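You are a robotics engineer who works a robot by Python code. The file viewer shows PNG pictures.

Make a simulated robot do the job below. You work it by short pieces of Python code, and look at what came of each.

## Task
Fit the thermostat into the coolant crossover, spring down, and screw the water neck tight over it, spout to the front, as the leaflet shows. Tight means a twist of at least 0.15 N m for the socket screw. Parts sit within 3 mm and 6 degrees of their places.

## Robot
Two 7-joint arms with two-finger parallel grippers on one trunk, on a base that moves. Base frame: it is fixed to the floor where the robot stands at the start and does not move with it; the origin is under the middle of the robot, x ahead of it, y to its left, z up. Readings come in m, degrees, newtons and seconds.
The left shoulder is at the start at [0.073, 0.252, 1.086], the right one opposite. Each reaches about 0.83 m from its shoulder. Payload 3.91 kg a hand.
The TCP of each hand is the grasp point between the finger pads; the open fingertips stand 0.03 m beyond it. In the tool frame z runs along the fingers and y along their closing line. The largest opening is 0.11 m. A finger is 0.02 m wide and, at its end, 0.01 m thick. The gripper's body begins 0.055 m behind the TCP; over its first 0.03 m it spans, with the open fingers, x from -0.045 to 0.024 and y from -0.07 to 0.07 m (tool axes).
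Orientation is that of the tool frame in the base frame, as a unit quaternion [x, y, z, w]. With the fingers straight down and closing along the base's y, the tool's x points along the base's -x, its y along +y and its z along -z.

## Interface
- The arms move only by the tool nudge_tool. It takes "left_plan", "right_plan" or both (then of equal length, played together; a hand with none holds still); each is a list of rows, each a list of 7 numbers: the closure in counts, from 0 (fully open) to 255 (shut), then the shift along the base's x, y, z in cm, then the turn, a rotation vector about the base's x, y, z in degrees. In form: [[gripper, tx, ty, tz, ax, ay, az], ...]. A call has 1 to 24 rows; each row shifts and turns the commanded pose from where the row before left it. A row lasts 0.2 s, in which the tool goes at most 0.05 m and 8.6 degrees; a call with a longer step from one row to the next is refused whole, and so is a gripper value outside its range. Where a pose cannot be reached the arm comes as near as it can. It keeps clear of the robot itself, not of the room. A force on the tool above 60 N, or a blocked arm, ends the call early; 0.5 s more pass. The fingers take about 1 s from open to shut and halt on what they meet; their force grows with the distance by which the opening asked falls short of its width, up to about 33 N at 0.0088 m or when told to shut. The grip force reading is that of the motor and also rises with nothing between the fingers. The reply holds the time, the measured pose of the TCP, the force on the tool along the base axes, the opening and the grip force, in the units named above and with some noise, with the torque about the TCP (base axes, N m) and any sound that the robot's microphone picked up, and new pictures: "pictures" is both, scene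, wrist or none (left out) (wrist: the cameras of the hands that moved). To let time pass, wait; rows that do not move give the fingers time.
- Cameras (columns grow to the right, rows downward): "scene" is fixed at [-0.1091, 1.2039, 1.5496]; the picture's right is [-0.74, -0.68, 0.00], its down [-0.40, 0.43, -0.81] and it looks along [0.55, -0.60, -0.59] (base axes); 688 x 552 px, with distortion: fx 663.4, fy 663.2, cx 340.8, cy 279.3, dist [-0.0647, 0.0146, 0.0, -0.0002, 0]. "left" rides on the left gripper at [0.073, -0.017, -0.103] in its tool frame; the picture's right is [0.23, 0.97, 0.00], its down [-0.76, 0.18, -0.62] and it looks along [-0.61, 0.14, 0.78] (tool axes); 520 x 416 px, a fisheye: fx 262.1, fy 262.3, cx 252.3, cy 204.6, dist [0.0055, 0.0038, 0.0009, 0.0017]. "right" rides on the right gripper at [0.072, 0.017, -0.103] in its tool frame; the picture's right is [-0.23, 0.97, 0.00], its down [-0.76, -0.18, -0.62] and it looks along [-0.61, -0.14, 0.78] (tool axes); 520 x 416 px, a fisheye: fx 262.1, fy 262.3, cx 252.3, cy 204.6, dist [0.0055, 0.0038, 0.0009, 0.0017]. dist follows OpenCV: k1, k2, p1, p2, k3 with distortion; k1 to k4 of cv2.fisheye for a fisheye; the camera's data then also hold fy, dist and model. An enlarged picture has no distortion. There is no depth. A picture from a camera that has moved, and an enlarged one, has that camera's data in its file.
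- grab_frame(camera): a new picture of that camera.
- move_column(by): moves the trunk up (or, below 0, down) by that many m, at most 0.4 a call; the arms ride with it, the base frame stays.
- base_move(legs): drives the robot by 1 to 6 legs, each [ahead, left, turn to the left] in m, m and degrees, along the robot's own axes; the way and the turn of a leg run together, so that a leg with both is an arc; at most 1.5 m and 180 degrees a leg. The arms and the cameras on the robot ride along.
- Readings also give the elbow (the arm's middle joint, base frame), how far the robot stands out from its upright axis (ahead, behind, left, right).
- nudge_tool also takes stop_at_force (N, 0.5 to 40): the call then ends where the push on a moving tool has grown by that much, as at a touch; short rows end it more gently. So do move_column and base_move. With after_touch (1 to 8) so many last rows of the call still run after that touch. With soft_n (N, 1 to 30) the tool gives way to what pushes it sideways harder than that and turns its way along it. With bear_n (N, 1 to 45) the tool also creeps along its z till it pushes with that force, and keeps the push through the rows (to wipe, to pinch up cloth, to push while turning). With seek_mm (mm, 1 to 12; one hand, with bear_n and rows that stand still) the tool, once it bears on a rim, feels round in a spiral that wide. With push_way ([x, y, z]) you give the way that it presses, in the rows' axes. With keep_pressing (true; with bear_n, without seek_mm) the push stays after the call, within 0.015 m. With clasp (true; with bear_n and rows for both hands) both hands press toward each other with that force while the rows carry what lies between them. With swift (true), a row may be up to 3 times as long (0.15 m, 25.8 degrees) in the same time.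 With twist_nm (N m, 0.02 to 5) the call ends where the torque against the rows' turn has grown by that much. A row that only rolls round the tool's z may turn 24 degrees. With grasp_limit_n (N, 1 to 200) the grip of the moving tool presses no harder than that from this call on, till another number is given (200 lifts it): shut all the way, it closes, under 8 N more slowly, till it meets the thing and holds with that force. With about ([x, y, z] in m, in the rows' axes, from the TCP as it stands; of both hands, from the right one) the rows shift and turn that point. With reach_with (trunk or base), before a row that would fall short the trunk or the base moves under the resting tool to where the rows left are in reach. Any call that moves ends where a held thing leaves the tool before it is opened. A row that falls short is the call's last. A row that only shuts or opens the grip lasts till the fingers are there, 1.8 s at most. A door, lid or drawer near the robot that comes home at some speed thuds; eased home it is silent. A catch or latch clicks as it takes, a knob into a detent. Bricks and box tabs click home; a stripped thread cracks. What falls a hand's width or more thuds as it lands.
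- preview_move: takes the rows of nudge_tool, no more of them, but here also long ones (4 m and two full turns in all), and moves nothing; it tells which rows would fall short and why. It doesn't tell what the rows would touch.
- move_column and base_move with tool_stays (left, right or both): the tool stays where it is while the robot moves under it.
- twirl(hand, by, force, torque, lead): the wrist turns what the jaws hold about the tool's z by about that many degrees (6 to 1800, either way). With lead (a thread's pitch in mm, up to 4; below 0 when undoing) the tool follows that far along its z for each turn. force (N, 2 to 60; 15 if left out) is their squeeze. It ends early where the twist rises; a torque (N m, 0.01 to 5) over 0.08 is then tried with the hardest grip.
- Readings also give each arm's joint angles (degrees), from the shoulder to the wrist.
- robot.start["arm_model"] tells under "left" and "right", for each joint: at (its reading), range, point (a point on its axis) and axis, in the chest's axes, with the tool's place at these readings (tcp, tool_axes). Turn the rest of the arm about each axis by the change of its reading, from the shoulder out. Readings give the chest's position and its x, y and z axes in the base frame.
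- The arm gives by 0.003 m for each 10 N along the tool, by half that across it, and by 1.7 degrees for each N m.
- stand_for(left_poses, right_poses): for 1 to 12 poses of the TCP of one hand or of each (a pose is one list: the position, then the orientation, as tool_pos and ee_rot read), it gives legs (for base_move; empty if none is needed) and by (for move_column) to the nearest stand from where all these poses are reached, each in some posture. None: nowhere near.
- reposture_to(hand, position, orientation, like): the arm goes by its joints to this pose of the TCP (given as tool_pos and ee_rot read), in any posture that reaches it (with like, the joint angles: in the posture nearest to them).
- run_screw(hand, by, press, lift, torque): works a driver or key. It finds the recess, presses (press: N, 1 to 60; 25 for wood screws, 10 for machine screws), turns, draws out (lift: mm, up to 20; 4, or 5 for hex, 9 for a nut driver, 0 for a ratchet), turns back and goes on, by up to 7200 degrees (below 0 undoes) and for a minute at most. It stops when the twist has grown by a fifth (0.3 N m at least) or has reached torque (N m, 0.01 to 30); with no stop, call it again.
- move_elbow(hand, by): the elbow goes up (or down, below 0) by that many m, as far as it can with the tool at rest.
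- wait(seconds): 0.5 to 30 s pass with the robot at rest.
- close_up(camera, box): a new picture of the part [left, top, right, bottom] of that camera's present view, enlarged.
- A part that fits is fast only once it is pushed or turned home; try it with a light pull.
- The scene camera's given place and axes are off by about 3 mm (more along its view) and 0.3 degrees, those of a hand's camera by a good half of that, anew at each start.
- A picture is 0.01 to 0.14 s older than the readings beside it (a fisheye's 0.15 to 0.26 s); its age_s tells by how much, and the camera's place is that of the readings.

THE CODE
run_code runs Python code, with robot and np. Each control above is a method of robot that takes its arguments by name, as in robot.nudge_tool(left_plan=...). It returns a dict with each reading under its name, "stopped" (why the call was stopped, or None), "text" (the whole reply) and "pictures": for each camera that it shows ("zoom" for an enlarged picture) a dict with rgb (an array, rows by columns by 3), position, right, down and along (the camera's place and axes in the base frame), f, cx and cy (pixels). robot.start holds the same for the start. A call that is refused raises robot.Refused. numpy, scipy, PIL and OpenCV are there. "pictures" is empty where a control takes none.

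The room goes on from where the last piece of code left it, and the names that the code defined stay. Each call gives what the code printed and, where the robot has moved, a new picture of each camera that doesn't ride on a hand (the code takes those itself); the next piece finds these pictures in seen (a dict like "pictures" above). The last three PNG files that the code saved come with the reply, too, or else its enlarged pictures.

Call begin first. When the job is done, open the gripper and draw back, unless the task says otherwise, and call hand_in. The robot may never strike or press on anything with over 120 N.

Request:
begin()

```text
The code runs in /workdir/runs/start0.
time_s: 0.0
left_tool_pos: [0.3751, 0.4334, 1.1925]
left_ee_rot: [0.0, 1.0, -0.001, 0.0]
left_contact_force: [-0.3, -0.1, 0.0]
left_torque: [-0.06, 0.02, 0.01]
left_width: 0.1095
left_grasp_force: 0.1
left_joint angles: [32.0, 123.8, 24.4, 99.4, 129.1, -105.5, 22.2]
left_elbow: [0.096, 0.5232, 1.2848]
right_tool_pos: [0.3609, 0.053, 1.2302]
right_ee_rot: [-0.001, 1.0, 0.0, 0.002]
right_contact_force: [-0.1, 0.4, 0.0]
right_torque: [-0.03, -0.02, -0.03]
right_width: 0.1098
right_grasp_force: 0.1
right_joint angles: [153.5, -0.7, -67.3, 77.8, -59.4, 115.2, -87.7]
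right_elbow: [0.3476, -0.2195, 1.2754]
trunk travel left (down, up): [-0.35, 0.164]
robot x, y, heading: [-0.0034, 0.0015, -0.2]
stands out: [0.431, 0.306, 0.599, 0.315]
chest position: [0.055, -0.0004, 1.0962]
chest axes: [[0.8595, 0.0, -0.5112], [0.0, 1.0, 0.0], [0.5112, 0.0, 0.8595]]
at 0 s; pictures: scene
```

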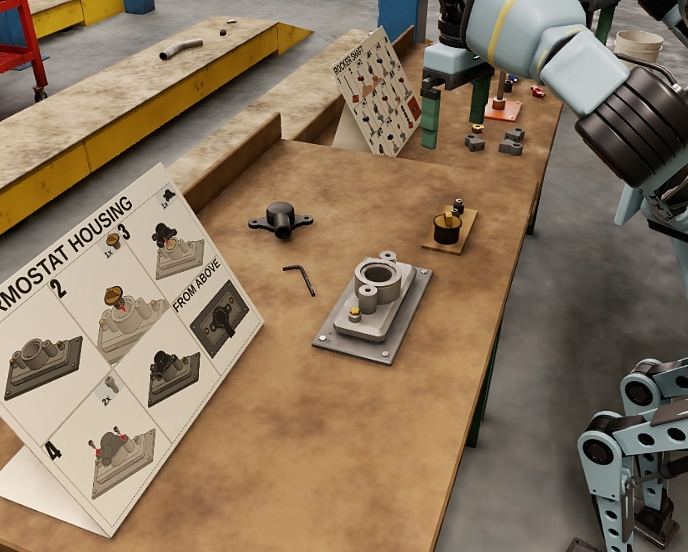

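```python
from PIL import Image
import cv2, json
def save(p,name):
    Image.fromarray(np.asarray(p['rgb']).astype(np.uint8)).save(name)
print(robot.start.keys())
print(robot.start['arm_model'])
r=robot.close_up(camera='scene',box=[0,150,280,550]); save(r['pictures']['zoom'],'a.png'); print({k:v for k,v in r['pictures']['zoom'].items() if k!='rgb'}, r['pictures']['zoom']['rgb'].shape)
r=robot.close_up(camera='scene',box=[300,230,450,380]); save(r['pictures']['zoom'],'b.png')
r=robot.close_up(camera='scene',box=[400,180,500,270]); save(r['pictures']['zoom'],'c.png')
```

```text
dict_keys(['stopped', 'text', 'time_s', 'left_tool_pos', 'left_ee_rot', 'left_contact_force', 'left_torque', 'left_width', 'left_grasp_force', 'left_joint angles', 'left_elbow', 'right_tool_pos', 'right_ee_rot', 'right_contact_force', 'right_torque', 'right_width', 'right_grasp_force', 'right_joint angles', 'right_elbow', 'trunk travel left (down, up)', 'robot x, y, heading', 'stands out', 'chest position', 'chest axes', 'pictures', 'arm_model'])
{'left': {'at': [32.04, 123.84, 24.38, 99.39, 129.15, -105.49, 22.16], 'range': [[-66.0, 170.0], [-23.0, 147.0], [-147.0, 147.0], [2.0, 144.0], [-164.0, 164.0], [-115.0, 115.0], [-172.0, 172.0]], 'point': [[0.02, 0.182, 0.0], [0.02, 0.252, 0.0], [-0.0095, 0.3349, 0.0471], [-0.0606, 0.5215, 0.1803], [-0.0045, 0.5094, 0.2656], [0.1273, 0.4337, 0.4089], [0.1554, 0.4337, 0.3617]], 'axis': [[0.0, -1.0, 0.0], [0.8477, 0.0, 0.5304], [0.2954, -0.8306, -0.4721], [0.7512, 0.5072, -0.4224], [-0.6306, 0.3623, -0.6864], [-0.323, -0.9266, -0.1925], [-0.5118, -0.0001, 0.8591]], 'slides': [False, False, False, False, False, False, False], 'tcp': [0.2245, 0.4337, 0.2457], 'tool_axes': [[-0.8591, -0.0014, -0.5118], [-0.0012, 1.0, -0.0006], [0.5118, 0.0001, -0.8591]]}, 'right':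 {'at': [153.5, -0.72, -67.27, 77.84, -59.4, 115.16, -87.7], 'range': [[-66.0, 170.0], [-23.0, 147.0], [-147.0, 147.0], [2.0, 144.0], [-164.0, 164.0], [-115.0, 115.0], [-172.0, 172.0]], 'point': [[0.02, -0.182, 0.0], [0.02, -0.252, 0.0], [0.0645, -0.2507, 0.0893], [0.1579, -0.2201, 0.3027], [0.1487, -0.1367, 0.362], [0.0967, 0.0522, 0.4344], [0.1249, 0.0522, 0.3872]], 'axis': [[0.0, -1.0, 0.0], [0.895, 0.0, -0.4461], [0.4461, 0.0126, 0.8949], [-0.8233, -0.3863, 0.4159], [-0.2492, 0.9042, 0.3468], [-0.8581, -0.0401, -0.512], [0.5124, 0.0003, -0.8588]], 'slides': [False, False, False, False, False, False, False], 'tcp': [0.194, 0.0523, 0.2713], 'tool_axes': [[-0.8588, 0.0001, -0.5124], [-0.0001, 1.0, 0.0003], [0.5124, 0.0003, -0.8588]]}}
{'position': array([-0.1091,  1.2039,  1.5496]), 'right': array([-0.7358, -0.6772,  0.    ]), 'down': array([-0.3981,  0.4326, -0.8089]), 'along': array([ 0.5478, -0.5952, -0.5879]), 'f': 886.9, 'cx': 484.0, 'cy': 176.0, 'age_s': 0.094} (548, 688, 3)
at 0 s; pictures: a.png, b.png, c.png
```

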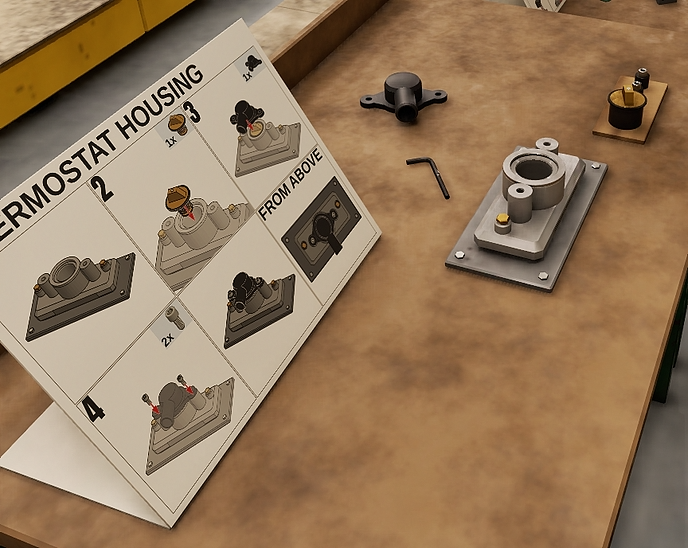

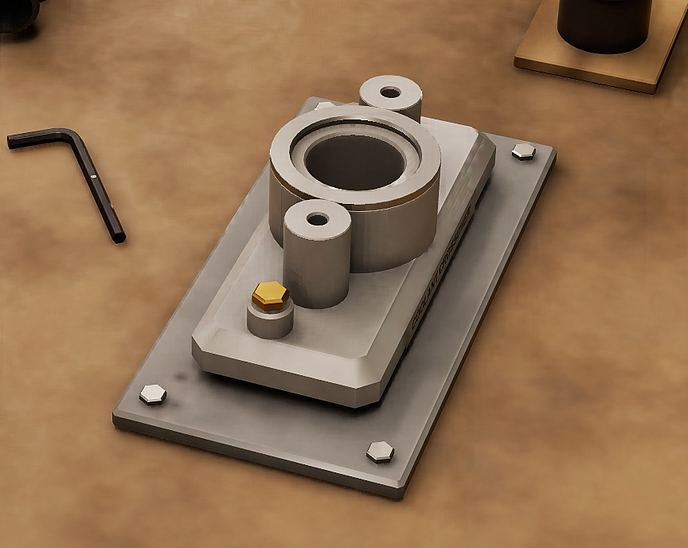

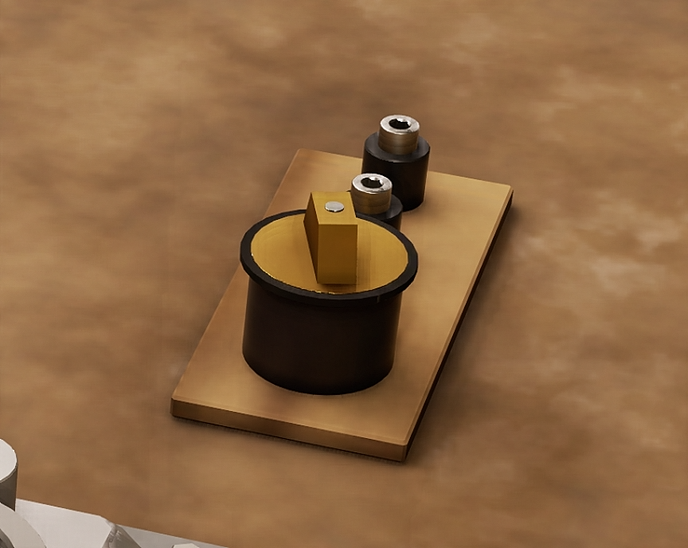

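```python
def zoom(cam,box,name):
    r=robot.close_up(camera=cam,box=box); p=r['pictures']['zoom']; save(p,name); return p
def grab(cam,name=None):
    r=robot.grab_frame(camera=cam); p=r['pictures'][cam]
    if name: save(p,name)
    return p
zoom('scene',[80,170,230,320],'a.png'); zoom('scene',[130,265,270,415],'b.png'); zoom('scene',[40,360,190,510],'c.png')
```

```text
at 0 s; pictures: a.png, b.png, c.png
```

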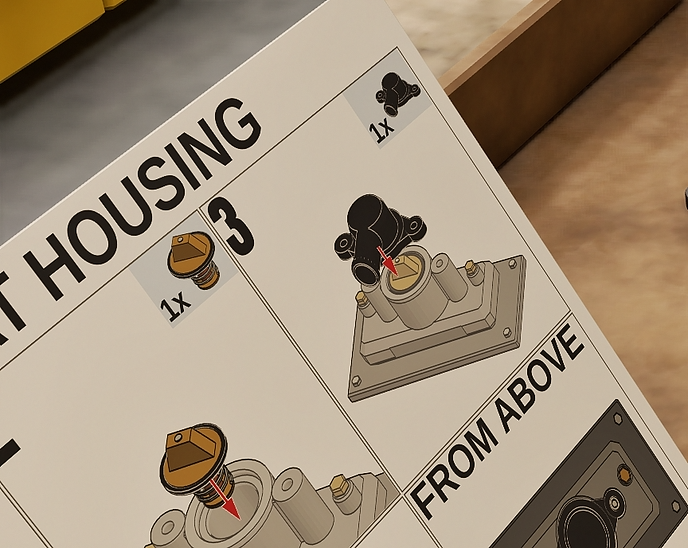

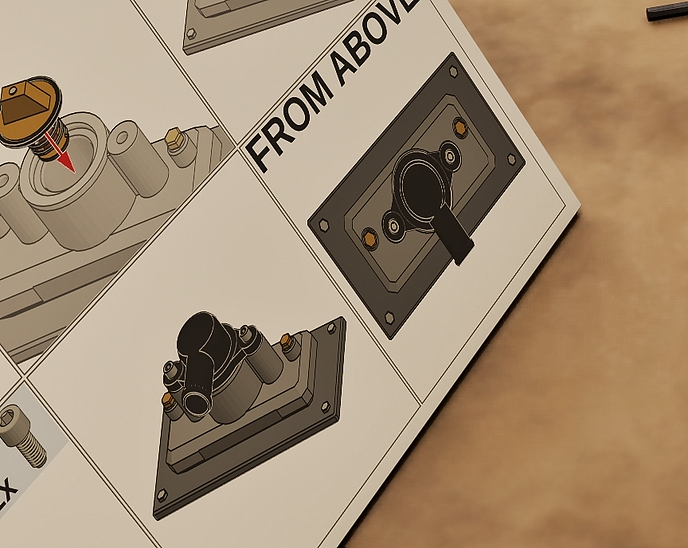

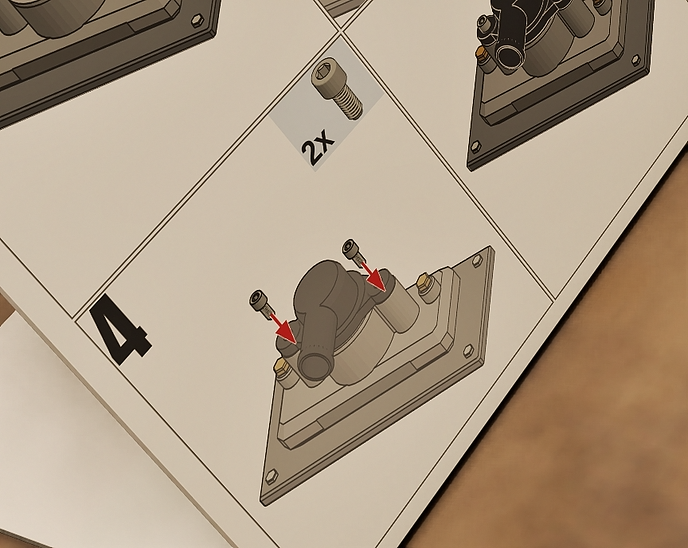

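```python
zoom('scene',[235,185,335,305],'a.png'); pl=grab('left','b.png'); pr=grab('right','c.png')
print({k:v for k,v in pl.items() if k!='rgb'})
print({k:v for k,v in seen['scene'].items() if k!='rgb'} if 'scene' in seen else None)
```

```text
{'position': array([0.3011, 0.4171, 1.2956]), 'right': array([-2.290e-01,  9.734e-01, -4.000e-04]), 'down': array([0.7604, 0.1792, 0.6243]), 'along': array([ 0.6078,  0.1428, -0.7812]), 'f': 262.1, 'cx': 252.3, 'cy': 204.6, 'fy': 262.3, 'dist': array([0.0055, 0.0038, 0.0009, 0.0017]), 'model': 'fisheye', 'age_s': 0.212}
{'position': array([-0.1091,  1.2039,  1.5496]), 'right': array([-0.7358, -0.6772,  0.    ]), 'down': array([-0.3981,  0.4326, -0.8089]), 'along': array([ 0.5478, -0.5952, -0.5879]), 'f': 663.4, 'cx': 340.8, 'cy': 279.3, 'fy': 663.2, 'dist': array([-0.0647,  0.0146,  0.    , -0.0002,  0.    ]), 'model': 'radial', 'age_s': 0.094}
at 0 s; pictures: a.png, b.png, c.png
```

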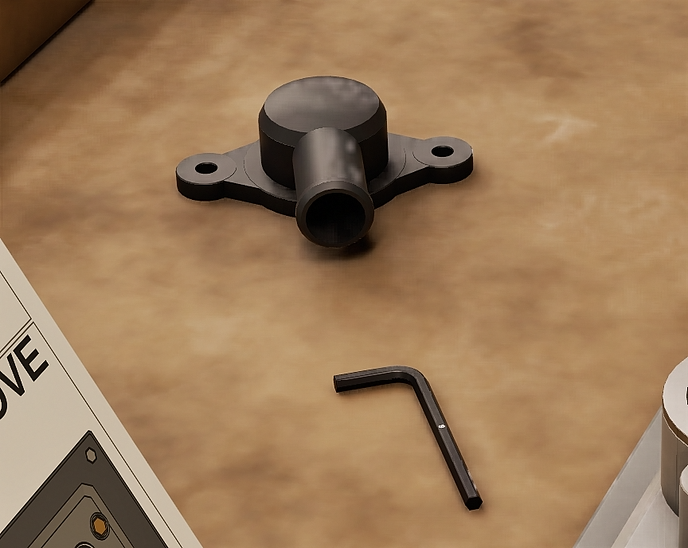

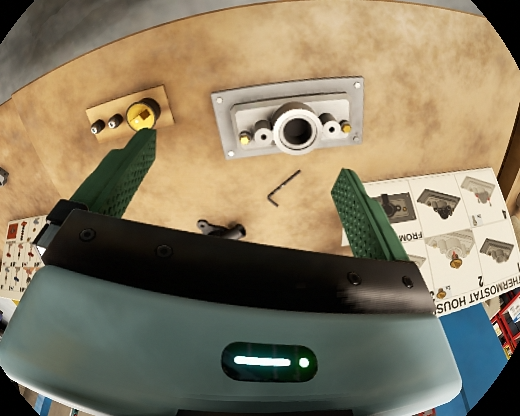

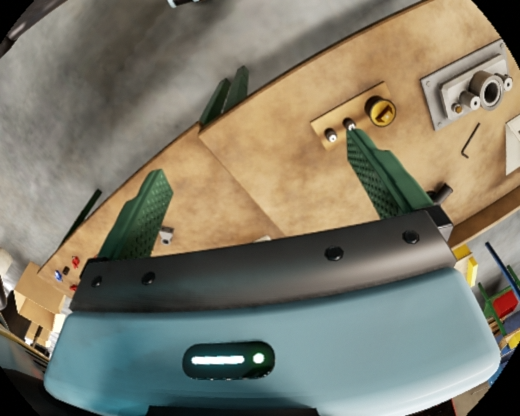

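```python
from scipy.spatial.transform import Rotation as Rot
np.set_printoptions(precision=4,suppress=True,linewidth=160)
def camR(p):
    return np.stack([p['right'],p['down'],p['along']],1)
def ray(p,u,v):
    m=p.get('model'); fy=p.get('fy',p['f'])
    K=np.array([[p['f'],0,p['cx']],[0,fy,p['cy']],[0,0,1.]])
    pt=np.array([[[u,v]]],float)
    if m=='fisheye': x,y=cv2.fisheye.undistortPoints(pt,K,np.array(p['dist'],float).reshape(4,1))[0,0]
    elif m=='radial': x,y=cv2.undistortPoints(pt,K,np.array(p['dist'],float))[0,0]
    else: x,y=(u-p['cx'])/p['f'],(v-p['cy'])/fy
    d=camR(p)@np.array([x,y,1.]); return np.array(p['position'],float),d/np.linalg.norm(d)
def proj(p,X):
    X=np.atleast_2d(np.array(X,float)); c=(X-p['position'])@np.linalg.inv(camR(p)).T
    m=p.get('model'); fy=p.get('fy',p['f'])
    K=np.array([[p['f'],0,p['cx']],[0,fy,p['cy']],[0,0,1.]])
    if m=='fisheye': uv=cv2.fisheye.projectPoints(c.reshape(-1,1,3),np.zeros(3),np.zeros(3),K,np.array(p['dist'],float).reshape(4,1))[0].reshape(-1,2)
    elif m=='radial': uv=cv2.projectPoints(c,np.zeros(3),np.zeros(3),K,np.array(p['dist'],float))[0].reshape(-1,2)
    else: uv=np.stack([p['f']*c[:,0]/c[:,2]+p['cx'],fy*c[:,1]/c[:,2]+p['cy']],1)
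    return uv if len(uv)>1 else uv[0]
def onz(p,u,v,z):
    o,d=ray(p,u,v); return o+d*(z-o[2])/d[2]
def tri(*obs):
    A=np.zeros((3,3));b=np.zeros(3);rs=[]
    for p,u,v in obs:
        o,d=ray(p,u,v); M=np.eye(3)-np.outer(d,d); A+=M;b+=M@o; rs.append((o,M))
    X=np.linalg.solve(A,b)
    return X,[round(1000*np.linalg.norm(M@(X-o)),2) for o,M in rs]
L1=zoom('left',[200,60,380,200],'a.png'); L2=zoom('left',[70,60,200,170],'b.png'); L3=zoom('left',[180,160,310,260],'c.png')
for p in (L1,L2,L3): print({k:v for k,v in p.items() if k!='rgb'},p['rgb'].shape)
```

```text
{'position': array([0.3011, 0.4171, 1.2956]), 'right': array([-0.229 ,  0.9734, -0.0004]), 'down': array([0.7604, 0.1792, 0.6243]), 'along': array([ 0.6078,  0.1428, -0.7812]), 'f': 633.4, 'cx': 142.5, 'cy': 478.8, 'age_s': 0.212} (520, 520, 3)
{'position': array([0.3011, 0.4171, 1.2956]), 'right': array([-0.229 ,  0.9734, -0.0004]), 'down': array([0.7604, 0.1792, 0.6243]), 'along': array([ 0.6078,  0.1428, -0.7812]), 'f': 696.5, 'cx': 661.2, 'cy': 568.6, 'age_s': 0.212} (520, 520, 3)
{'position': array([0.3011, 0.4171, 1.2956]), 'right': array([-0.229 ,  0.9734, -0.0004]), 'down': array([0.7604, 0.1792, 0.6243]), 'along': array([ 0.6078,  0.1428, -0.7812]), 'f': 1010.7, 'cx': 290.2, 'cy': 237.7, 'age_s': 0.212} (520, 520, 3)
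at 0 s; pictures: a.png, b.png, c.png
```

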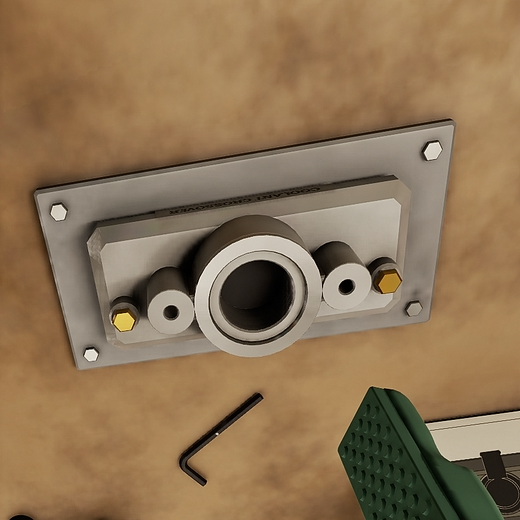

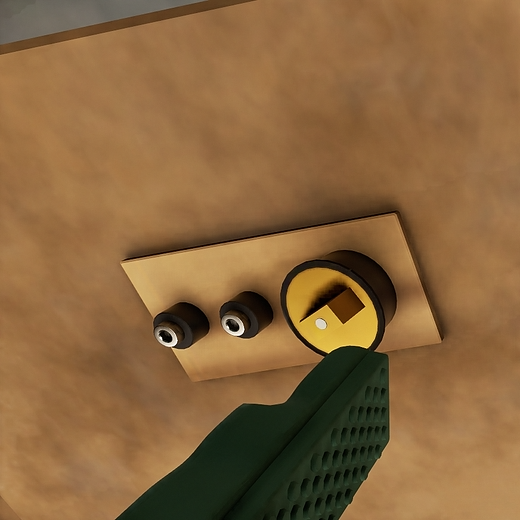

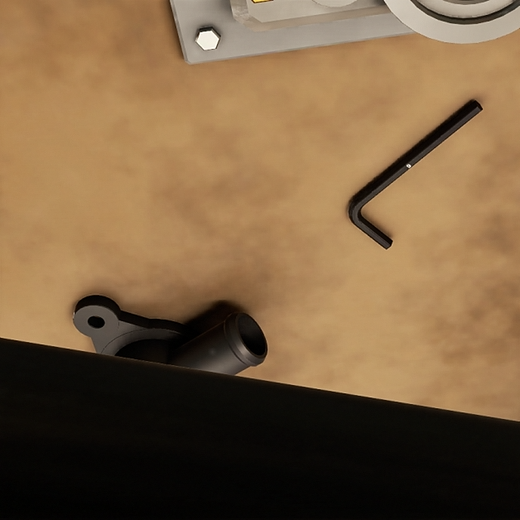

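```python
S1=zoom('scene',[300,230,450,380],'a.png'); S2=zoom('scene',[400,180,500,270],'b.png'); S3=zoom('scene',[235,185,335,305],'c.png')
print('boss L(+y)',tri((S1,317,219),(L1,346.5,287)))
print('boss R(-y)',tri((S1,390,92),(L1,171,312)))
print('plug',tri((S1,270,292),(L1,390,281)))
print('bolt near +y',tri((S1,380,450),(L1,433,151)))
print('bolt far +y',tri((S1,152,392),(L1,415,309)))
print('bolt near -y',tri((S1,523,150),(L1,58,212)))
print('screw1',tri((S2,372,182),(L2,232,325)))
print('screw2',tri((S2,400,124),(L2,166,336)))
print('thermo pin',tri((S2,335,206),(L2,321,324)))
print('key long end',tri((S3,475,502),(L3,478,104)))
print('key short end',tri((S3,335,383),(L3,390,245)))
print('key dot',tri((S3,442,426),(L3,409,165)))
print('neck ear',tri((S3,443,151),(L3,96,322)))
```

```text
boss L(+y) (array([0.4168, 0.5692, 0.9299]), [np.float64(1.24), np.float64(1.24)])
boss R(-y) (array([0.4565, 0.4716, 0.9288]), [np.float64(1.26), np.float64(1.26)])
plug (array([0.4135, 0.6021, 0.9109]), [np.float64(1.75), np.float64(1.75)])
bolt near +y (array([0.3448, 0.6097, 0.869 ]), [np.float64(1.67), np.float64(1.67)])
bolt far +y (array([0.4396, 0.6484, 0.8696]), [np.float64(1.33), np.float64(1.33)])
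bolt near -y (array([0.4337, 0.392 , 0.8656]), [np.float64(1.65), np.float64(1.65)])
screw1 (array([0.5003, 0.2044, 0.886 ]), [np.float64(1.23), np.float64(1.23)])
screw2 (array([0.5164, 0.1648, 0.8854]), [np.float64(1.09), np.float64(1.09)])
thermo pin (array([0.4749, 0.2664, 0.9137]), [np.float64(1.03), np.float64(1.03)])
key long end (array([0.5373, 0.5694, 0.8582]), [np.float64(0.86), np.float64(0.86)])
key short end (array([0.6331, 0.5521, 0.8591]), [np.float64(0.07), np.float64(0.07)])
key dot (array([0.5786, 0.5459, 0.861 ]), [np.float64(0.6), np.float64(0.6)])
neck ear (array([0.7253, 0.3997, 0.8626]), [np.float64(0.43), np.float64(0.43)])
at 0 s; pictures: a.png, b.png, c.png
```

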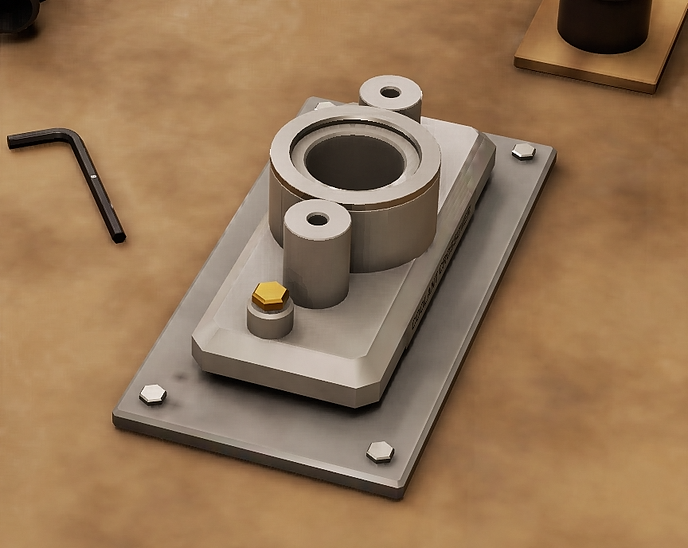

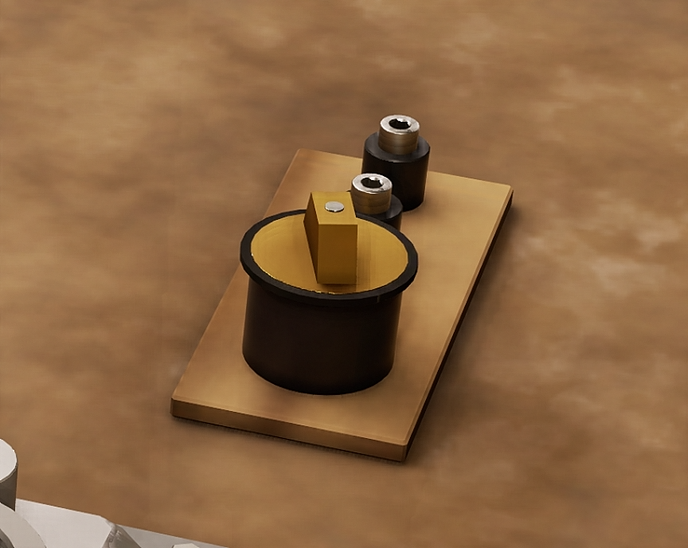

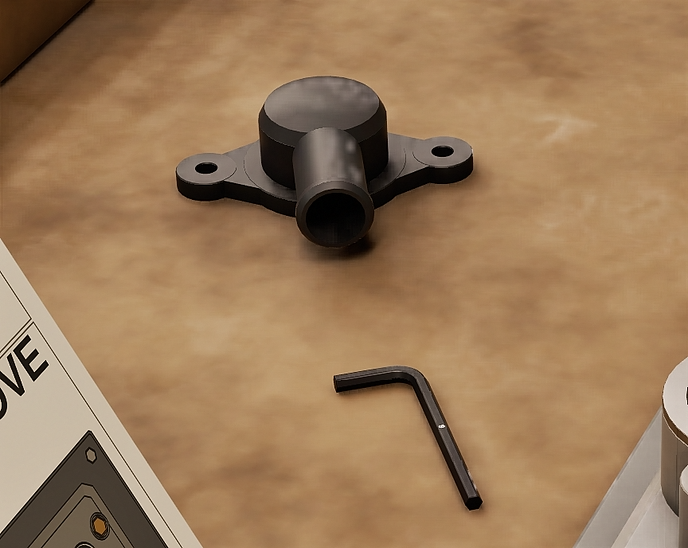

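```python
ST={'r':robot.start}
GR={'left':0,'right':0}
def upd(r):
    if 'left_tool_pos' in r: ST['r']=r
    return r
def pose(h='left'):
    r=ST['r']; return np.array(r[h+'_tool_pos'],float),Rot.from_quat(r[h+'_ee_rot'])
R0=Rot.from_quat([0,1,0,0])
def Rd(yaw): return Rot.from_euler('z',yaw,degrees=True)*R0
def yawof(R):
    y=R.apply([0,1,0]); return np.degrees(np.arctan2(-y[0],y[1]))
def rows_to(h,pos,R=None,grip=None,step=0.03,astep=7.0,nmin=1):
    p,Rc=pose(h); pos=p if pos is None else np.array(pos,float)
    d=pos-p; rv=np.zeros(3) if R is None else (R*Rc.inv()).as_rotvec(degrees=True)
    n=max(nmin,int(np.ceil(np.linalg.norm(d)/step)),int(np.ceil(np.linalg.norm(rv)/astep)))
    g=GR[h] if grip is None else grip
    return [[g]+list(map(float,d*100/n))+list(map(float,rv/n)) for _ in range(n)]
def show(r,h='left'):
    p,R=pose(h); z=R.apply([0,0,1])
    print('t',r.get('time_s'),h,p,'yaw %.2f'%yawof(R),'tilt',np.round(np.degrees(z[:2]),2),'F',r[h+'_contact_force'],'T',r[h+'_torque'],'w',r[h+'_width'],'g',r[h+'_grasp_force'],'stop:',r['stopped'])
def nudge(h,rows,quiet=False,**kw):
    r=None
    for i in range(0,len(rows),24):
        r=upd(robot.nudge_tool(**{h+'_plan':rows[i:i+24]},**kw)); GR[h]=rows[i:i+24][-1][0]
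        if r['stopped']: break
    if not quiet: show(r,h)
    return r
def go(h,pos,R=None,grip=None,step=0.03,astep=7.0,quiet=False,**kw):
    return nudge(h,rows_to(h,pos,R,grip,step,astep),quiet=quiet,**kw)
def prev(h,pos,R):
    p,Rc=pose(h); d=np.array(pos)-p; rv=(R*Rc.inv()).as_rotvec(degrees=True)
    r=robot.preview_move(**{h+'_plan':[[GR[h]]+list(map(float,d*100))+list(map(float,rv))]}); return r['text']
sc=seen['scene']
for uv in [(433,552),(497,330),(541,180),(281,138)]: print(uv,onz(sc,*uv,0.855))
print('neck other ear',onz(S3,206,167,0.864),onz(S3,443,151,0.864))
for name,pos,yaw in [('thermo',[0.475,0.266,0.93],45),('screw2',[0.516,0.165,0.91],22),('cross',[0.437,0.52,0.96],22),('neck',[0.76,0.44,0.90],-45),('neck',[0.76,0.44,0.90],45),('key',[0.58,0.545,0.89],0)]:
    print(name,yaw,prev('left',pos,Rd(yaw)))
```

```text
(433, 552) [0.1002 0.8204 0.855 ]
(497, 330) [0.2577 0.4322 0.855 ]
(541, 180) [ 0.4636 -0.0878  0.855 ]
(281, 138) [1.0617 0.1553 0.855 ]
neck other ear [0.7898 0.4817 0.864 ] [0.7229 0.4015 0.864 ]
thermo 45 every row is in reach
screw2 22 every row is in reach
cross 22 every row is in reach
neck -45 left hand would fall short: row 1 (row 1: joint 2 at its end (1 is at the shoulder); short by 0.109 m and 10.0 degrees; no clear posture reaches the last pose from here; it does with the base 0.2 m ahead and 0.0 to the left; with reach_with the robot looks for a place from which the rows are in reach)
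neck 45 left hand would fall short: row 1 (row 1: joint 2 at its end (1 is at the shoulder); short by 0.109 m and 10.0 degrees; no clear posture reaches the last pose from here; it does with the base 0.2 m ahead and 0.0 to the left; with reach_with the robot looks for a place from which the rows are in reach)
key 0 every row is in reach
at 0 s; pictures: scene
```

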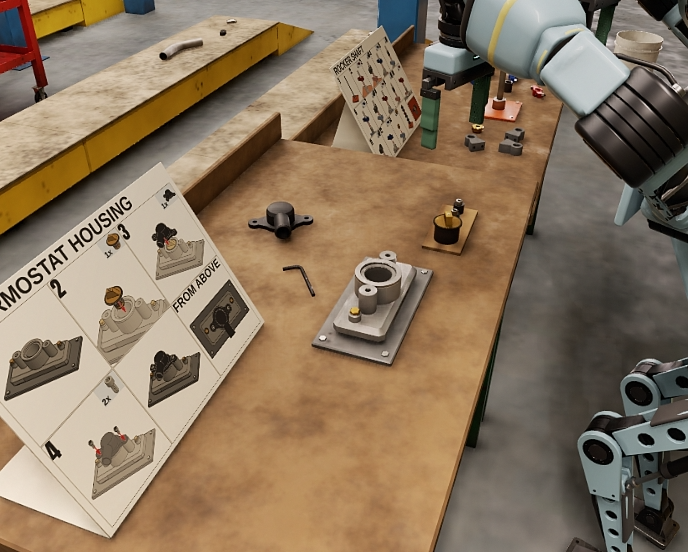

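```python
def P(pos,yaw): return list(map(float,pos))+list(map(float,Rd(yaw).as_quat()))
poses=[P([0.475,0.266,0.93],45),P([0.516,0.165,0.91],22),P([0.437,0.52,0.96],22),P([0.437,0.52,1.08],22),P([0.756,0.442,0.90],-40),P([0.756,0.442,1.02],-40),P([0.58,0.545,0.89],0)]
r=robot.stand_for(left_poses=poses); print(r['text'])
r=robot.stand_for(left_poses=poses[4:6]); print(r['text'])
r=robot.stand_for(right_poses=poses[4:6]); print(r['text'])
zoom('scene',[480,250,688,552],'a.png')
```

```text
legs: [[0.15, 0.075, 0.0]]
by: 0.0
legs: [[0.15, 0.075, 0.0], [0.0, 0.0, -15.0]]
by: 0.0
legs: [[0.15, 0.375, 0.0], [0.0, 0.0, 30.0]]
by: 0.0
at 0 s; pictures: scene, a.png
```

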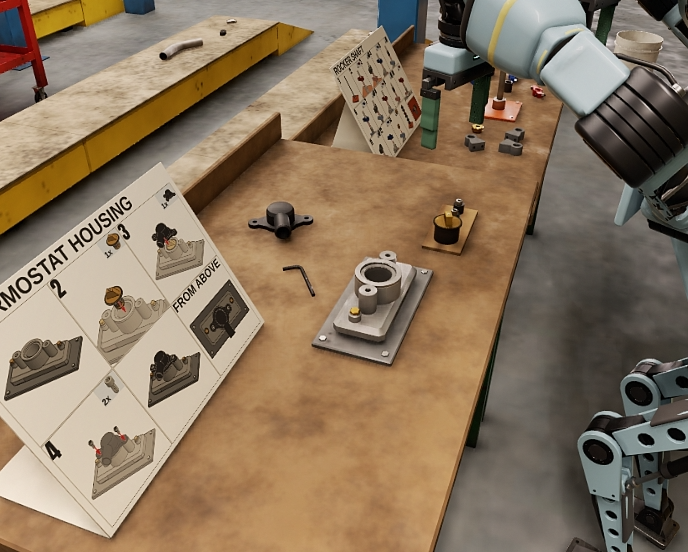

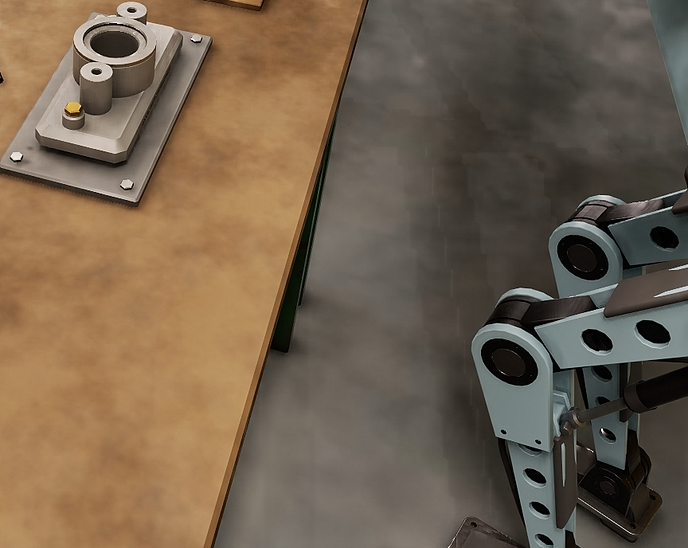

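```python
print(prev('right',[0.28,-0.22,1.2],Rd(0)))
go('right',[0.28,-0.22,1.2],Rd(0))
r=upd(robot.base_move(legs=[[0.08,0.04,0]])); print(r['text'])
```

```text
right hand would fall short: row 1 (row 1: the arm would meet the robot's body; short by 0.259 m and 0.0 degrees; another posture of the arm reaches the last pose; with reach_with the robot looks for a place from which the rows are in reach)
t 0.9 right [0.3537 0.0239 1.2266] yaw 0.11 tilt [0.23 0.  ] F [-0.3, 0.0, -0.2] T [0.02, 0.03, 0.02] w 0.1098 g 0.1 stop: None
time_s: 2.6
left_tool_pos: [0.4555, 0.4738, 1.1928]
left_ee_rot: [0.0, 1.0, -0.001, 0.001]
left_contact_force: [-0.7, -0.4, 0.0]
left_torque: [0.01, -0.01, -0.03]
left_width: 0.1095
left_grasp_force: 0.0
left_joint angles: [32.0, 123.8, 24.4, 99.4, 129.1, -105.4, 22.2]
left_elbow: [0.1755, 0.5624, 1.2816]
right_tool_pos: [0.4338, 0.0625, 1.2283]
right_ee_rot: [-0.001, 1.0, 0.0, 0.002]
right_contact_force: [-1.1, 0.0, -0.7]
right_torque: [0.01, 0.03, 0.03]
right_width: 0.1098
right_grasp_force: 0.1
right_joint angles: [152.5, 4.3, -66.4, 84.8, -57.5, 115.0, -85.3]
right_elbow: [0.4276, -0.2093, 1.2694]
trunk travel left (down, up): [-0.35, 0.164]
robot x, y, heading: [0.0834, 0.0403, 0.1]
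stands out: [0.43, 0.306, 0.599, 0.321]
chest position: [0.1363, 0.0404, 1.0969]
chest axes: [[0.8599, 0.0, -0.5104], [0.0001, 1.0, 0.0001], [0.5104, -0.0001, 0.8599]]
at 3 s; pictures: scene
```

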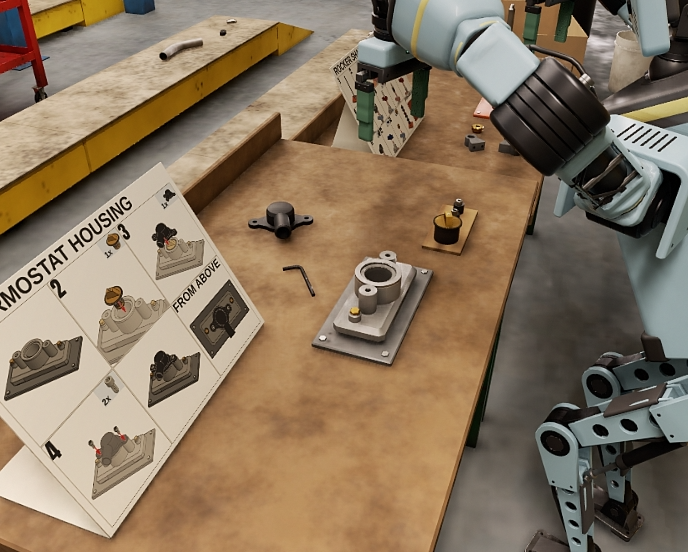

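```python
for uv in [(397,157),(330,146),(422,113)]: print(uv,onz(sc,*uv,0.855))
for pos in ([0.42,-0.2,1.2],[0.45,-0.3,1.15],[0.45,-0.1,1.2]):
    print(pos,prev('right',pos,Rd(0)))
    print(pos,prev('right',pos,Rd(-30)))
```

```text
(397, 157) [0.7766 0.0428 0.855 ]
(330, 146) [0.9372 0.1064 0.855 ]
(422, 113) [ 0.8994 -0.2205  0.855 ]
[0.42, -0.2, 1.2] right hand would fall short: row 1 (row 1: the arm would meet the robot's body; short by 0.264 m and 0.0 degrees; another posture of the arm reaches the last pose; with reach_with the robot looks for a place from which the rows are in reach)
[0.42, -0.2, 1.2] right hand would fall short: row 1 (row 1: the arm would meet the robot's body; short by 0.264 m and 30.0 degrees; another posture of the arm reaches the last pose; with reach_with the robot looks for a place from which the rows are in reach)
[0.45, -0.3, 1.15] right hand would fall short: row 1 (row 1: the arm would meet the robot's body; short by 0.371 m and 0.0 degrees; another posture of the arm reaches the last pose; with reach_with the robot looks for a place from which the rows are in reach)
[0.45, -0.3, 1.15] right hand would fall short: row 1 (row 1: the arm would meet the robot's body; short by 0.371 m and 30.0 degrees; another posture of the arm reaches the last pose; with reach_with the robot looks for a place from which the rows are in reach)
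[0.45, -0.1, 1.2] right hand would fall short: row 1 (row 1: the arm would meet the robot's body; short by 0.164 m and 0.0 degrees; another posture of the arm reaches the last pose; with reach_with the robot looks for a place from which the rows are in reach)
[0.45, -0.1, 1.2] right hand would fall short: row 1 (row 1: the arm would meet the robot's body; short by 0.166 m and 31.0 degrees; another posture of the arm reaches the last pose; with reach_with the robot looks for a place from which the rows are in reach)
at 3 s; pictures: scene
```

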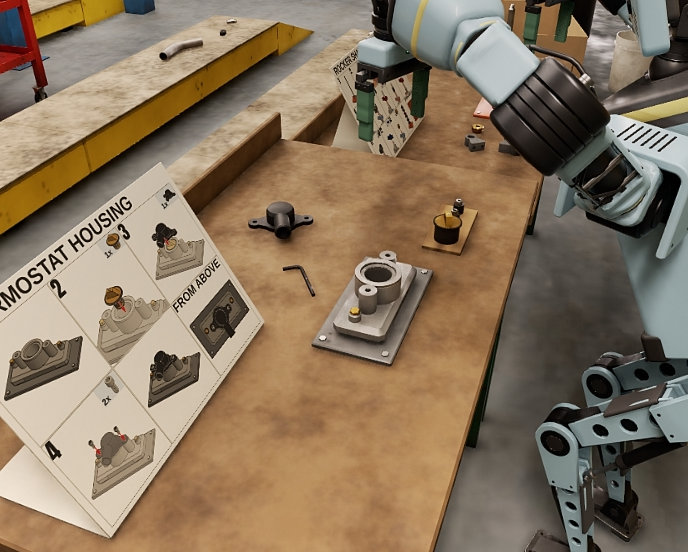

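```python
try:
    r=upd(robot.reposture_to(hand='right',position=[0.38,-0.30,1.22],orientation=list(map(float,Rd(0).as_quat())))); print(r['text'])
except robot.Refused as e: print('refused',e)
```

```text
refused it found no way there; nothing moved
at 3 s; pictures: scene
```

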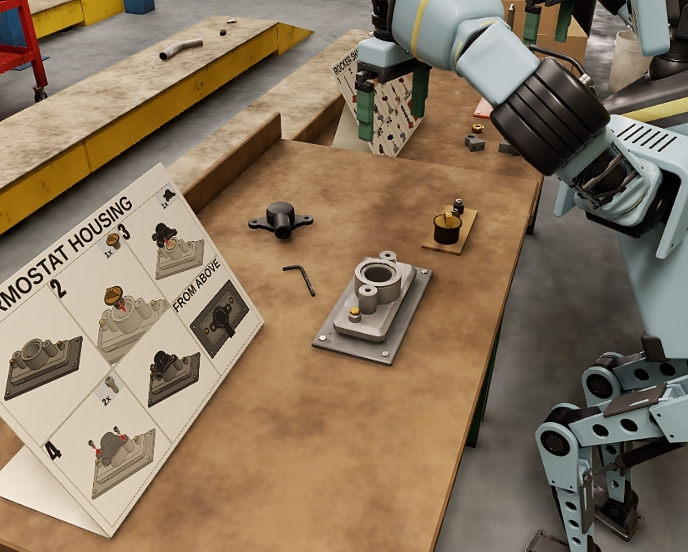

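```python
def prevrows(h,rows): return robot.preview_move(**{h+'_plan':rows})['text']
for rows in ([[0,0,0,0,30,0,0]],[[0,0,0,3,30,0,0],[0,0,-25,0,0,0,0]],[[0,0,0,5,0,-40,0],[0,0,-25,0,0,0,0]],[[0,5,0,-8,0,0,0],[0,0,-25,0,0,0,0]],[[0,0,0,5,30,-30,0],[0,5,-25,0,0,0,-30]],[[0,0,0,-10,0,0,0],[0,0,-25,0,0,0,0]]):
    print(rows,prevrows('right',rows))
```

```text
[[0, 0, 0, 0, 30, 0, 0]] right hand would fall short: row 1 (row 1: the arm would meet the robot's body; short by 0.0 m and 29.0 degrees; the last pose is in reach with the trunk moved by 0.05 m; with reach_with the robot looks for a place from which the rows are in reach)
[[0, 0, 0, 3, 30, 0, 0], [0, 0, -25, 0, 0, 0, 0]] right hand would fall short: row 1, 2 (row 1: the arm would meet the robot's body; short by 0.03 m and 29.0 degrees; another posture of the arm reaches the last pose; with reach_with the robot looks for a place from which the rows are in reach)
[[0, 0, 0, 5, 0, -40, 0], [0, 0, -25, 0, 0, 0, 0]] right hand would fall short: row 1, 2 (row 1: the arm would meet the robot's body; short by 0.05 m and 40.0 degrees; another posture of the arm reaches the last pose; with reach_with the robot looks for a place from which the rows are in reach)
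[[0, 5, 0, -8, 0, 0, 0], [0, 0, -25, 0, 0, 0, 0]] every row is in reach
[[0, 0, 0, 5, 30, -30, 0], [0, 5, -25, 0, 0, 0, -30]] right hand would fall short: row 1, 2 (row 1: the arm would meet the robot's body; short by 0.05 m and 42.0 degrees; another posture of the arm reaches the last pose; with reach_with the robot looks for a place from which the rows are in reach)
[[0, 0, 0, -10, 0, 0, 0], [0, 0, -25, 0, 0, 0, 0]] every row is in reach
at 3 s; pictures: scene
```

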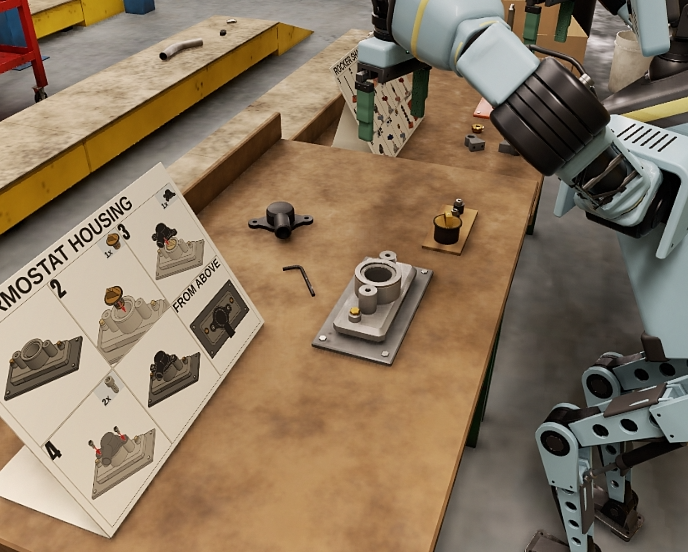

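```python
p,_=pose('right')
go('right',p+[0,0,-0.10]); p,_=pose('right')
go('right',p+[0,-0.25,0])
print(ST['r']['right_joint angles'],ST['r']['right_elbow'])
r=upd(robot.base_move(legs=[[0.07,0.035,0]])); print(r['text'])
```

```text
t 3.8 right [0.4338 0.0605 1.1257] yaw 0.11 tilt [0.23 0.  ] F [0.6, -0.3, -0.8] T [0.0, -0.02, 0.0] w 0.1098 g 0.1 stop: None
t 6.1 right [ 0.433  -0.1874  1.1266] yaw 0.11 tilt [0.23 0.11] F [0.0, 0.2, 0.3] T [0.0, 0.0, 0.0] w 0.1098 g 0.1 stop: None
[146.9, 52.7, -74.6, 122.3, -55.2, 110.1, -101.8] [0.3512, -0.4601, 1.1925]
time_s: 7.5
left_tool_pos: [0.525, 0.5102, 1.1921]
left_ee_rot: [0.0, 1.0, -0.001, 0.0]
left_contact_force: [0.6, 0.1, 0.5]
left_torque: [0.01, 0.0, 0.01]
left_width: 0.1095
left_grasp_force: 0.1
left_joint angles: [31.9, 123.7, 24.2, 99.7, 129.0, -105.2, 22.3]
left_elbow: [0.2435, 0.5974, 1.2805]
right_tool_pos: [0.5037, -0.1499, 1.1264]
right_ee_rot: [-0.001, 1.0, 0.0, 0.001]
right_contact_force: [0.0, 0.1, 0.1]
right_torque: [0.0, 0.01, -0.01]
right_width: 0.1098
right_grasp_force: 0.0
right_joint angles: [146.9, 52.6, -74.6, 122.2, -55.3, 110.1, -101.8]
right_elbow: [0.4215, -0.4236, 1.1958]
trunk travel left (down, up): [-0.352, 0.162]
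robot x, y, heading: [0.1488, 0.0722, 0.1]
stands out: [0.424, 0.305, 0.6, 0.568]
chest position: [0.2058, 0.0762, 1.0987]
chest axes: [[0.8603, 0.0006, -0.5097], [-0.0009, 1.0, -0.0004], [0.5097, 0.0008, 0.8603]]
at 7 s; pictures: scene
```

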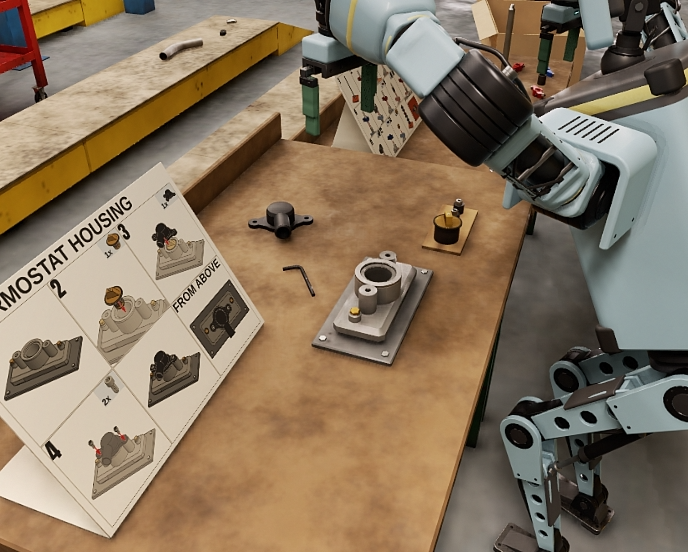

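```python
print(onz(sc,265,322,0.855),onz(sc,110,535,0.855),onz(sc,500,105,0.865))
print(prev('left',[0.44,0.52,1.03],Rd(22)))
go('left',[0.44,0.52,1.03],Rd(22))
print(ST['r']['left_joint angles'],ST['r']['left_elbow'])
pl=grab('left','a.png')
def zat(cam,X,half,name=None,base=None):
    p=base or grab(cam); u,v=proj(p,X); H,W=p['rgb'].shape[:2]
    hv=half*H/W
    box=[float(np.clip(u-half,0,W-2*half)),float(np.clip(v-hv,0,H-2*hv))]; box+= [box[0]+2*half,box[1]+2*hv]
    r=robot.close_up(camera=cam,box=[int(round(b)) for b in box]); q=r['pictures']['zoom']
    if name: save(q,name)
    return q
A1=zat('left',[0.437,0.52,0.93],110,'b.png')
```

```text
[0.5489 0.6723 0.855 ] [0.3913 1.0612 0.855 ] [ 0.7619 -0.3973  0.865 ]
every row is in reach
t 9.3 left [0.439  0.519  1.0305] yaw 22.01 tilt [-0.02  0.11] F [-0.2, 0.3, 0.5] T [0.01, 0.04, 0.0] w 0.1095 g 0.0 stop: None
[71.1, 117.3, -26.5, 131.9, 116.5, -88.7, 48.2] [0.1518, 0.6304, 1.2148]
at 9 s; pictures: scene, a.png, b.png
```

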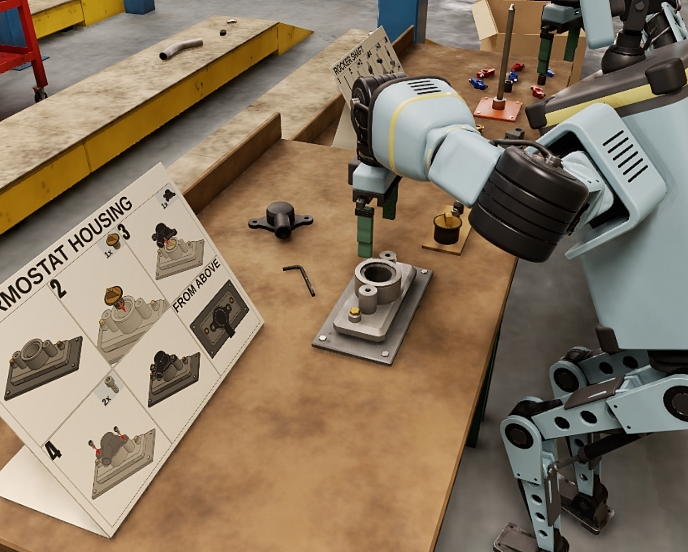

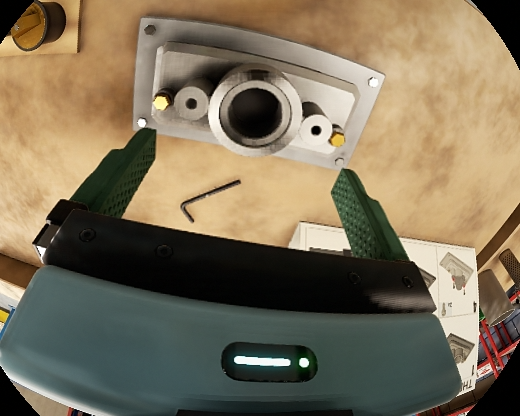

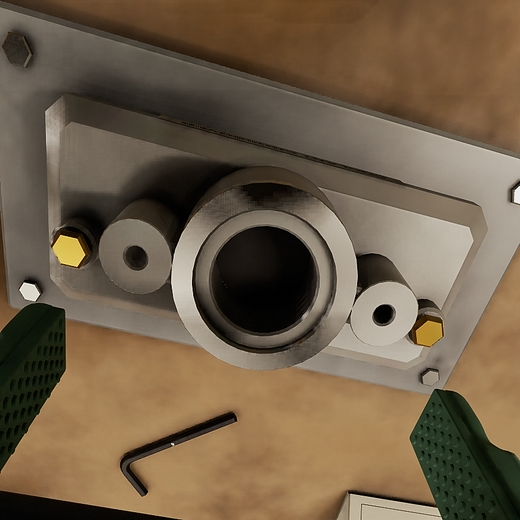

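```python
from scipy import ndimage as ndi
from scipy.optimize import least_squares
def ortho(p,c,z,half=0.03,res=0.0002):
    # top view: picture up = +x, picture left = +y
    n=int(round(2*half/res)); a=(np.arange(n)-(n-1)/2)*res
    X=c[0]-a[:,None]+0*a[None,:]; Y=c[1]-a[None,:]+0*a[:,None]
    uv=proj(p,np.stack([X.ravel(),Y.ravel(),np.full(X.size,z)],1)).reshape(n,n,2).astype(np.float32)
    return cv2.remap(np.asarray(p['rgb']).astype(np.uint8),uv[...,0],uv[...,1],cv2.INTER_CUBIC)
def fitcirc(p,c,z,r,band=0.002,sign=0,it=3,angs=None):
    g=ndi.gaussian_filter(np.asarray(p['rgb']).astype(float).mean(2),0.7)
    c=np.array(c[:2],float); th=np.radians(np.arange(0,360,4) if angs is None else angs)
    for k in range(it):
        rr=np.linspace(r-band,r+band,61)
        X=np.stack([c[0]+np.outer(np.cos(th),rr),c[1]+np.outer(np.sin(th),rr),np.full((len(th),61),z)],-1)
        uv=proj(p,X.reshape(-1,3)); v=ndi.map_coordinates(g,[uv[:,1],uv[:,0]],order=1,mode='nearest').reshape(len(th),61)
        d=np.gradient(v,axis=1); d=np.abs(d) if sign==0 else d*sign
        i=d.argmax(1); w=d.max(1); pts=X[np.arange(len(th)),i,:2]; w=np.clip(w/np.percentile(w,70),0,1)
        s=least_squares(lambda q:w*(np.linalg.norm(pts-q[:2],axis=1)-q[2])*1000,[c[0],c[1],r],loss='cauchy',f_scale=0.1)
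        c=s.x[:2]; r=s.x[2]; band=max(band*0.5,0.0006)
    return np.array([c[0],c[1],z]),r,np.median(np.abs(s.fun))
def tile(ims,name,cols=None):
    cols=cols or len(ims); H=max(i.shape[0] for i in ims); W=max(i.shape[1] for i in ims); rws=-(-len(ims)//cols)
    o=np.zeros((H*rws,W*cols,3),np.uint8)
    for k,i in enumerate(ims): o[(k//cols)*H:(k//cols)*H+i.shape[0],(k%cols)*W:(k%cols)*W+i.shape[1]]=i
    Image.fromarray(o).save(name)
VIEWS=[]
def takeview():
    r=upd(robot.wait(seconds=0.5)); b=grab('left')
    v=dict(pose=pose('left'),full=b,z=zat('left',[0.437,0.52,0.93],95,base=b),hl=zat('left',[0.4168,0.5692,0.93],44,base=b),hr=zat('left',[0.4565,0.4716,0.93],44,base=b))
    VIEWS.append(v); return v
takeview()
for pos,yaw in [([0.47,0.52,1.02],-25),([0.46,0.54,1.02],70),([0.43,0.55,1.02],112),([0.50,0.55,1.05],22)]:
    print(prev('left',pos,Rd(yaw)))
```

```text
every row is in reach
every row is in reach
every row is in reach
every row is in reach
at 10 s; pictures: scene, 061_zoom.png, 062_zoom.png, 063_zoom.png
```

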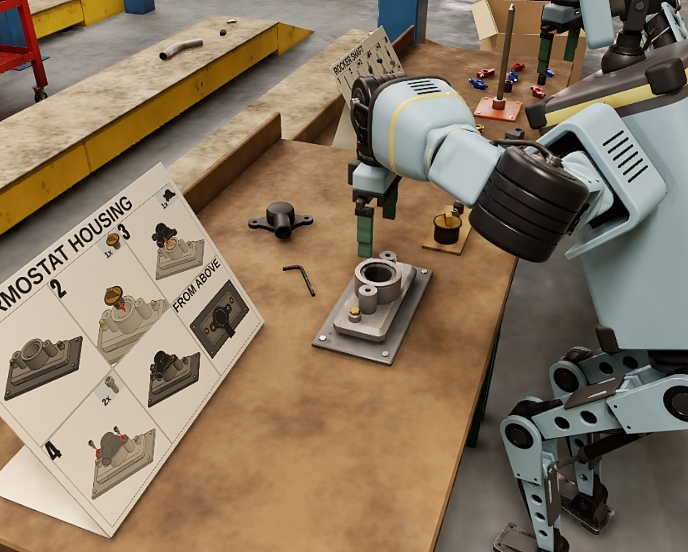

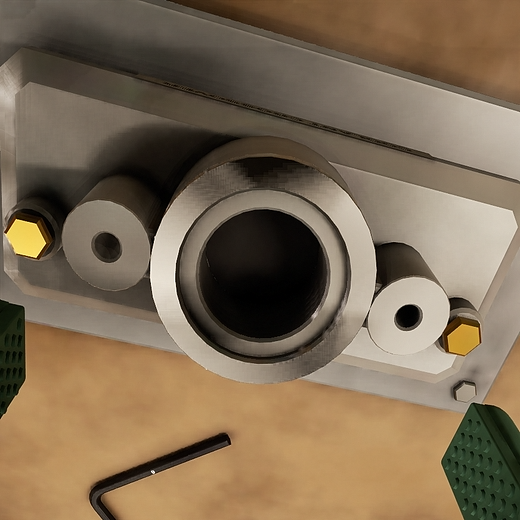

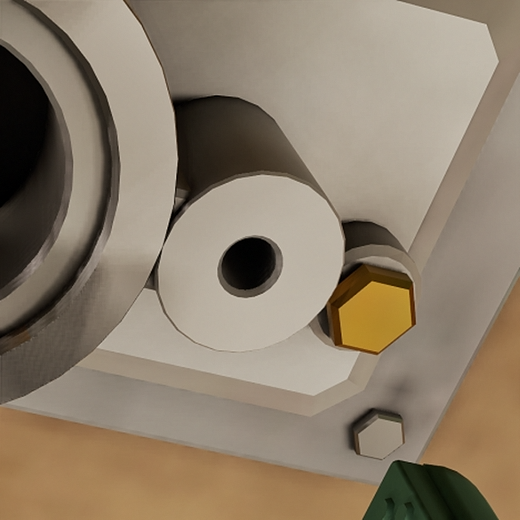

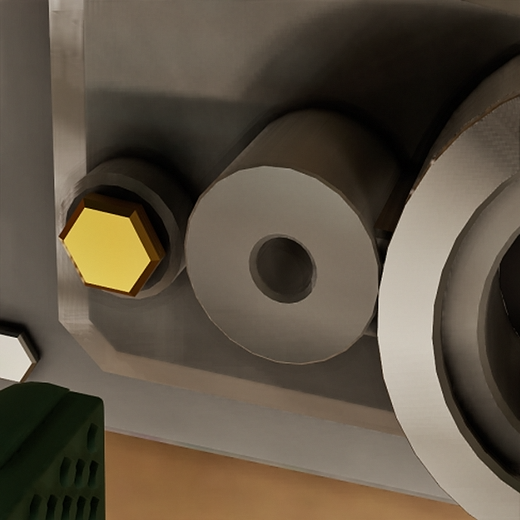

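```python
for pos,yaw in [([0.47,0.52,1.02],-25),([0.50,0.55,1.05],22),([0.46,0.54,1.02],70),([0.43,0.55,1.02],112)]:
    go('left',pos,Rd(yaw)); print(ST['r']['left_joint angles']); takeview()
tile([ortho(v['z'],[0.437,0.52],0.93,0.08,0.0004) for v in VIEWS],'a.png',3)
```

```text
t 11.5 left [0.471  0.5196 1.0194] yaw -25.18 tilt [-0.16 -0.2 ] F [-1.1, 0.2, -0.7] T [-0.03, 0.01, -0.02] w 0.1095 g 0.0 stop: None
[69.4, 105.4, -22.5, 127.7, 110.4, -96.1, 5.5]
t 13.8 left [0.4995 0.5502 1.0503] yaw 22.26 tilt [0.02 0.47] F [0.5, 0.2, 1.3] T [0.02, -0.01, 0.03] w 0.1095 g 0.1 stop: None
[53.6, 108.8, -6.9, 117.0, 112.7, -96.7, 45.7]
t 16.1 left [0.4602 0.5387 1.0207] yaw 69.64 tilt [0.09 0.07] F [0.2, -0.1, -0.5] T [-0.01, -0.01, 0.03] w 0.1095 g 0.0 stop: None
[62.9, 119.9, -24.9, 127.0, 116.4, -83.4, 90.7]
t 18.4 left [0.4276 0.5516 1.0194] yaw 112.33 tilt [ 0.29 -0.19] F [0.4, -0.2, 0.1] T [-0.05, 0.0, -0.02] w 0.1095 g 0.0 stop: None
[64.4, 131.4, -33.3, 129.5, 121.4, -75.0, 124.0]
at 19 s; pictures: scene, a.png
```

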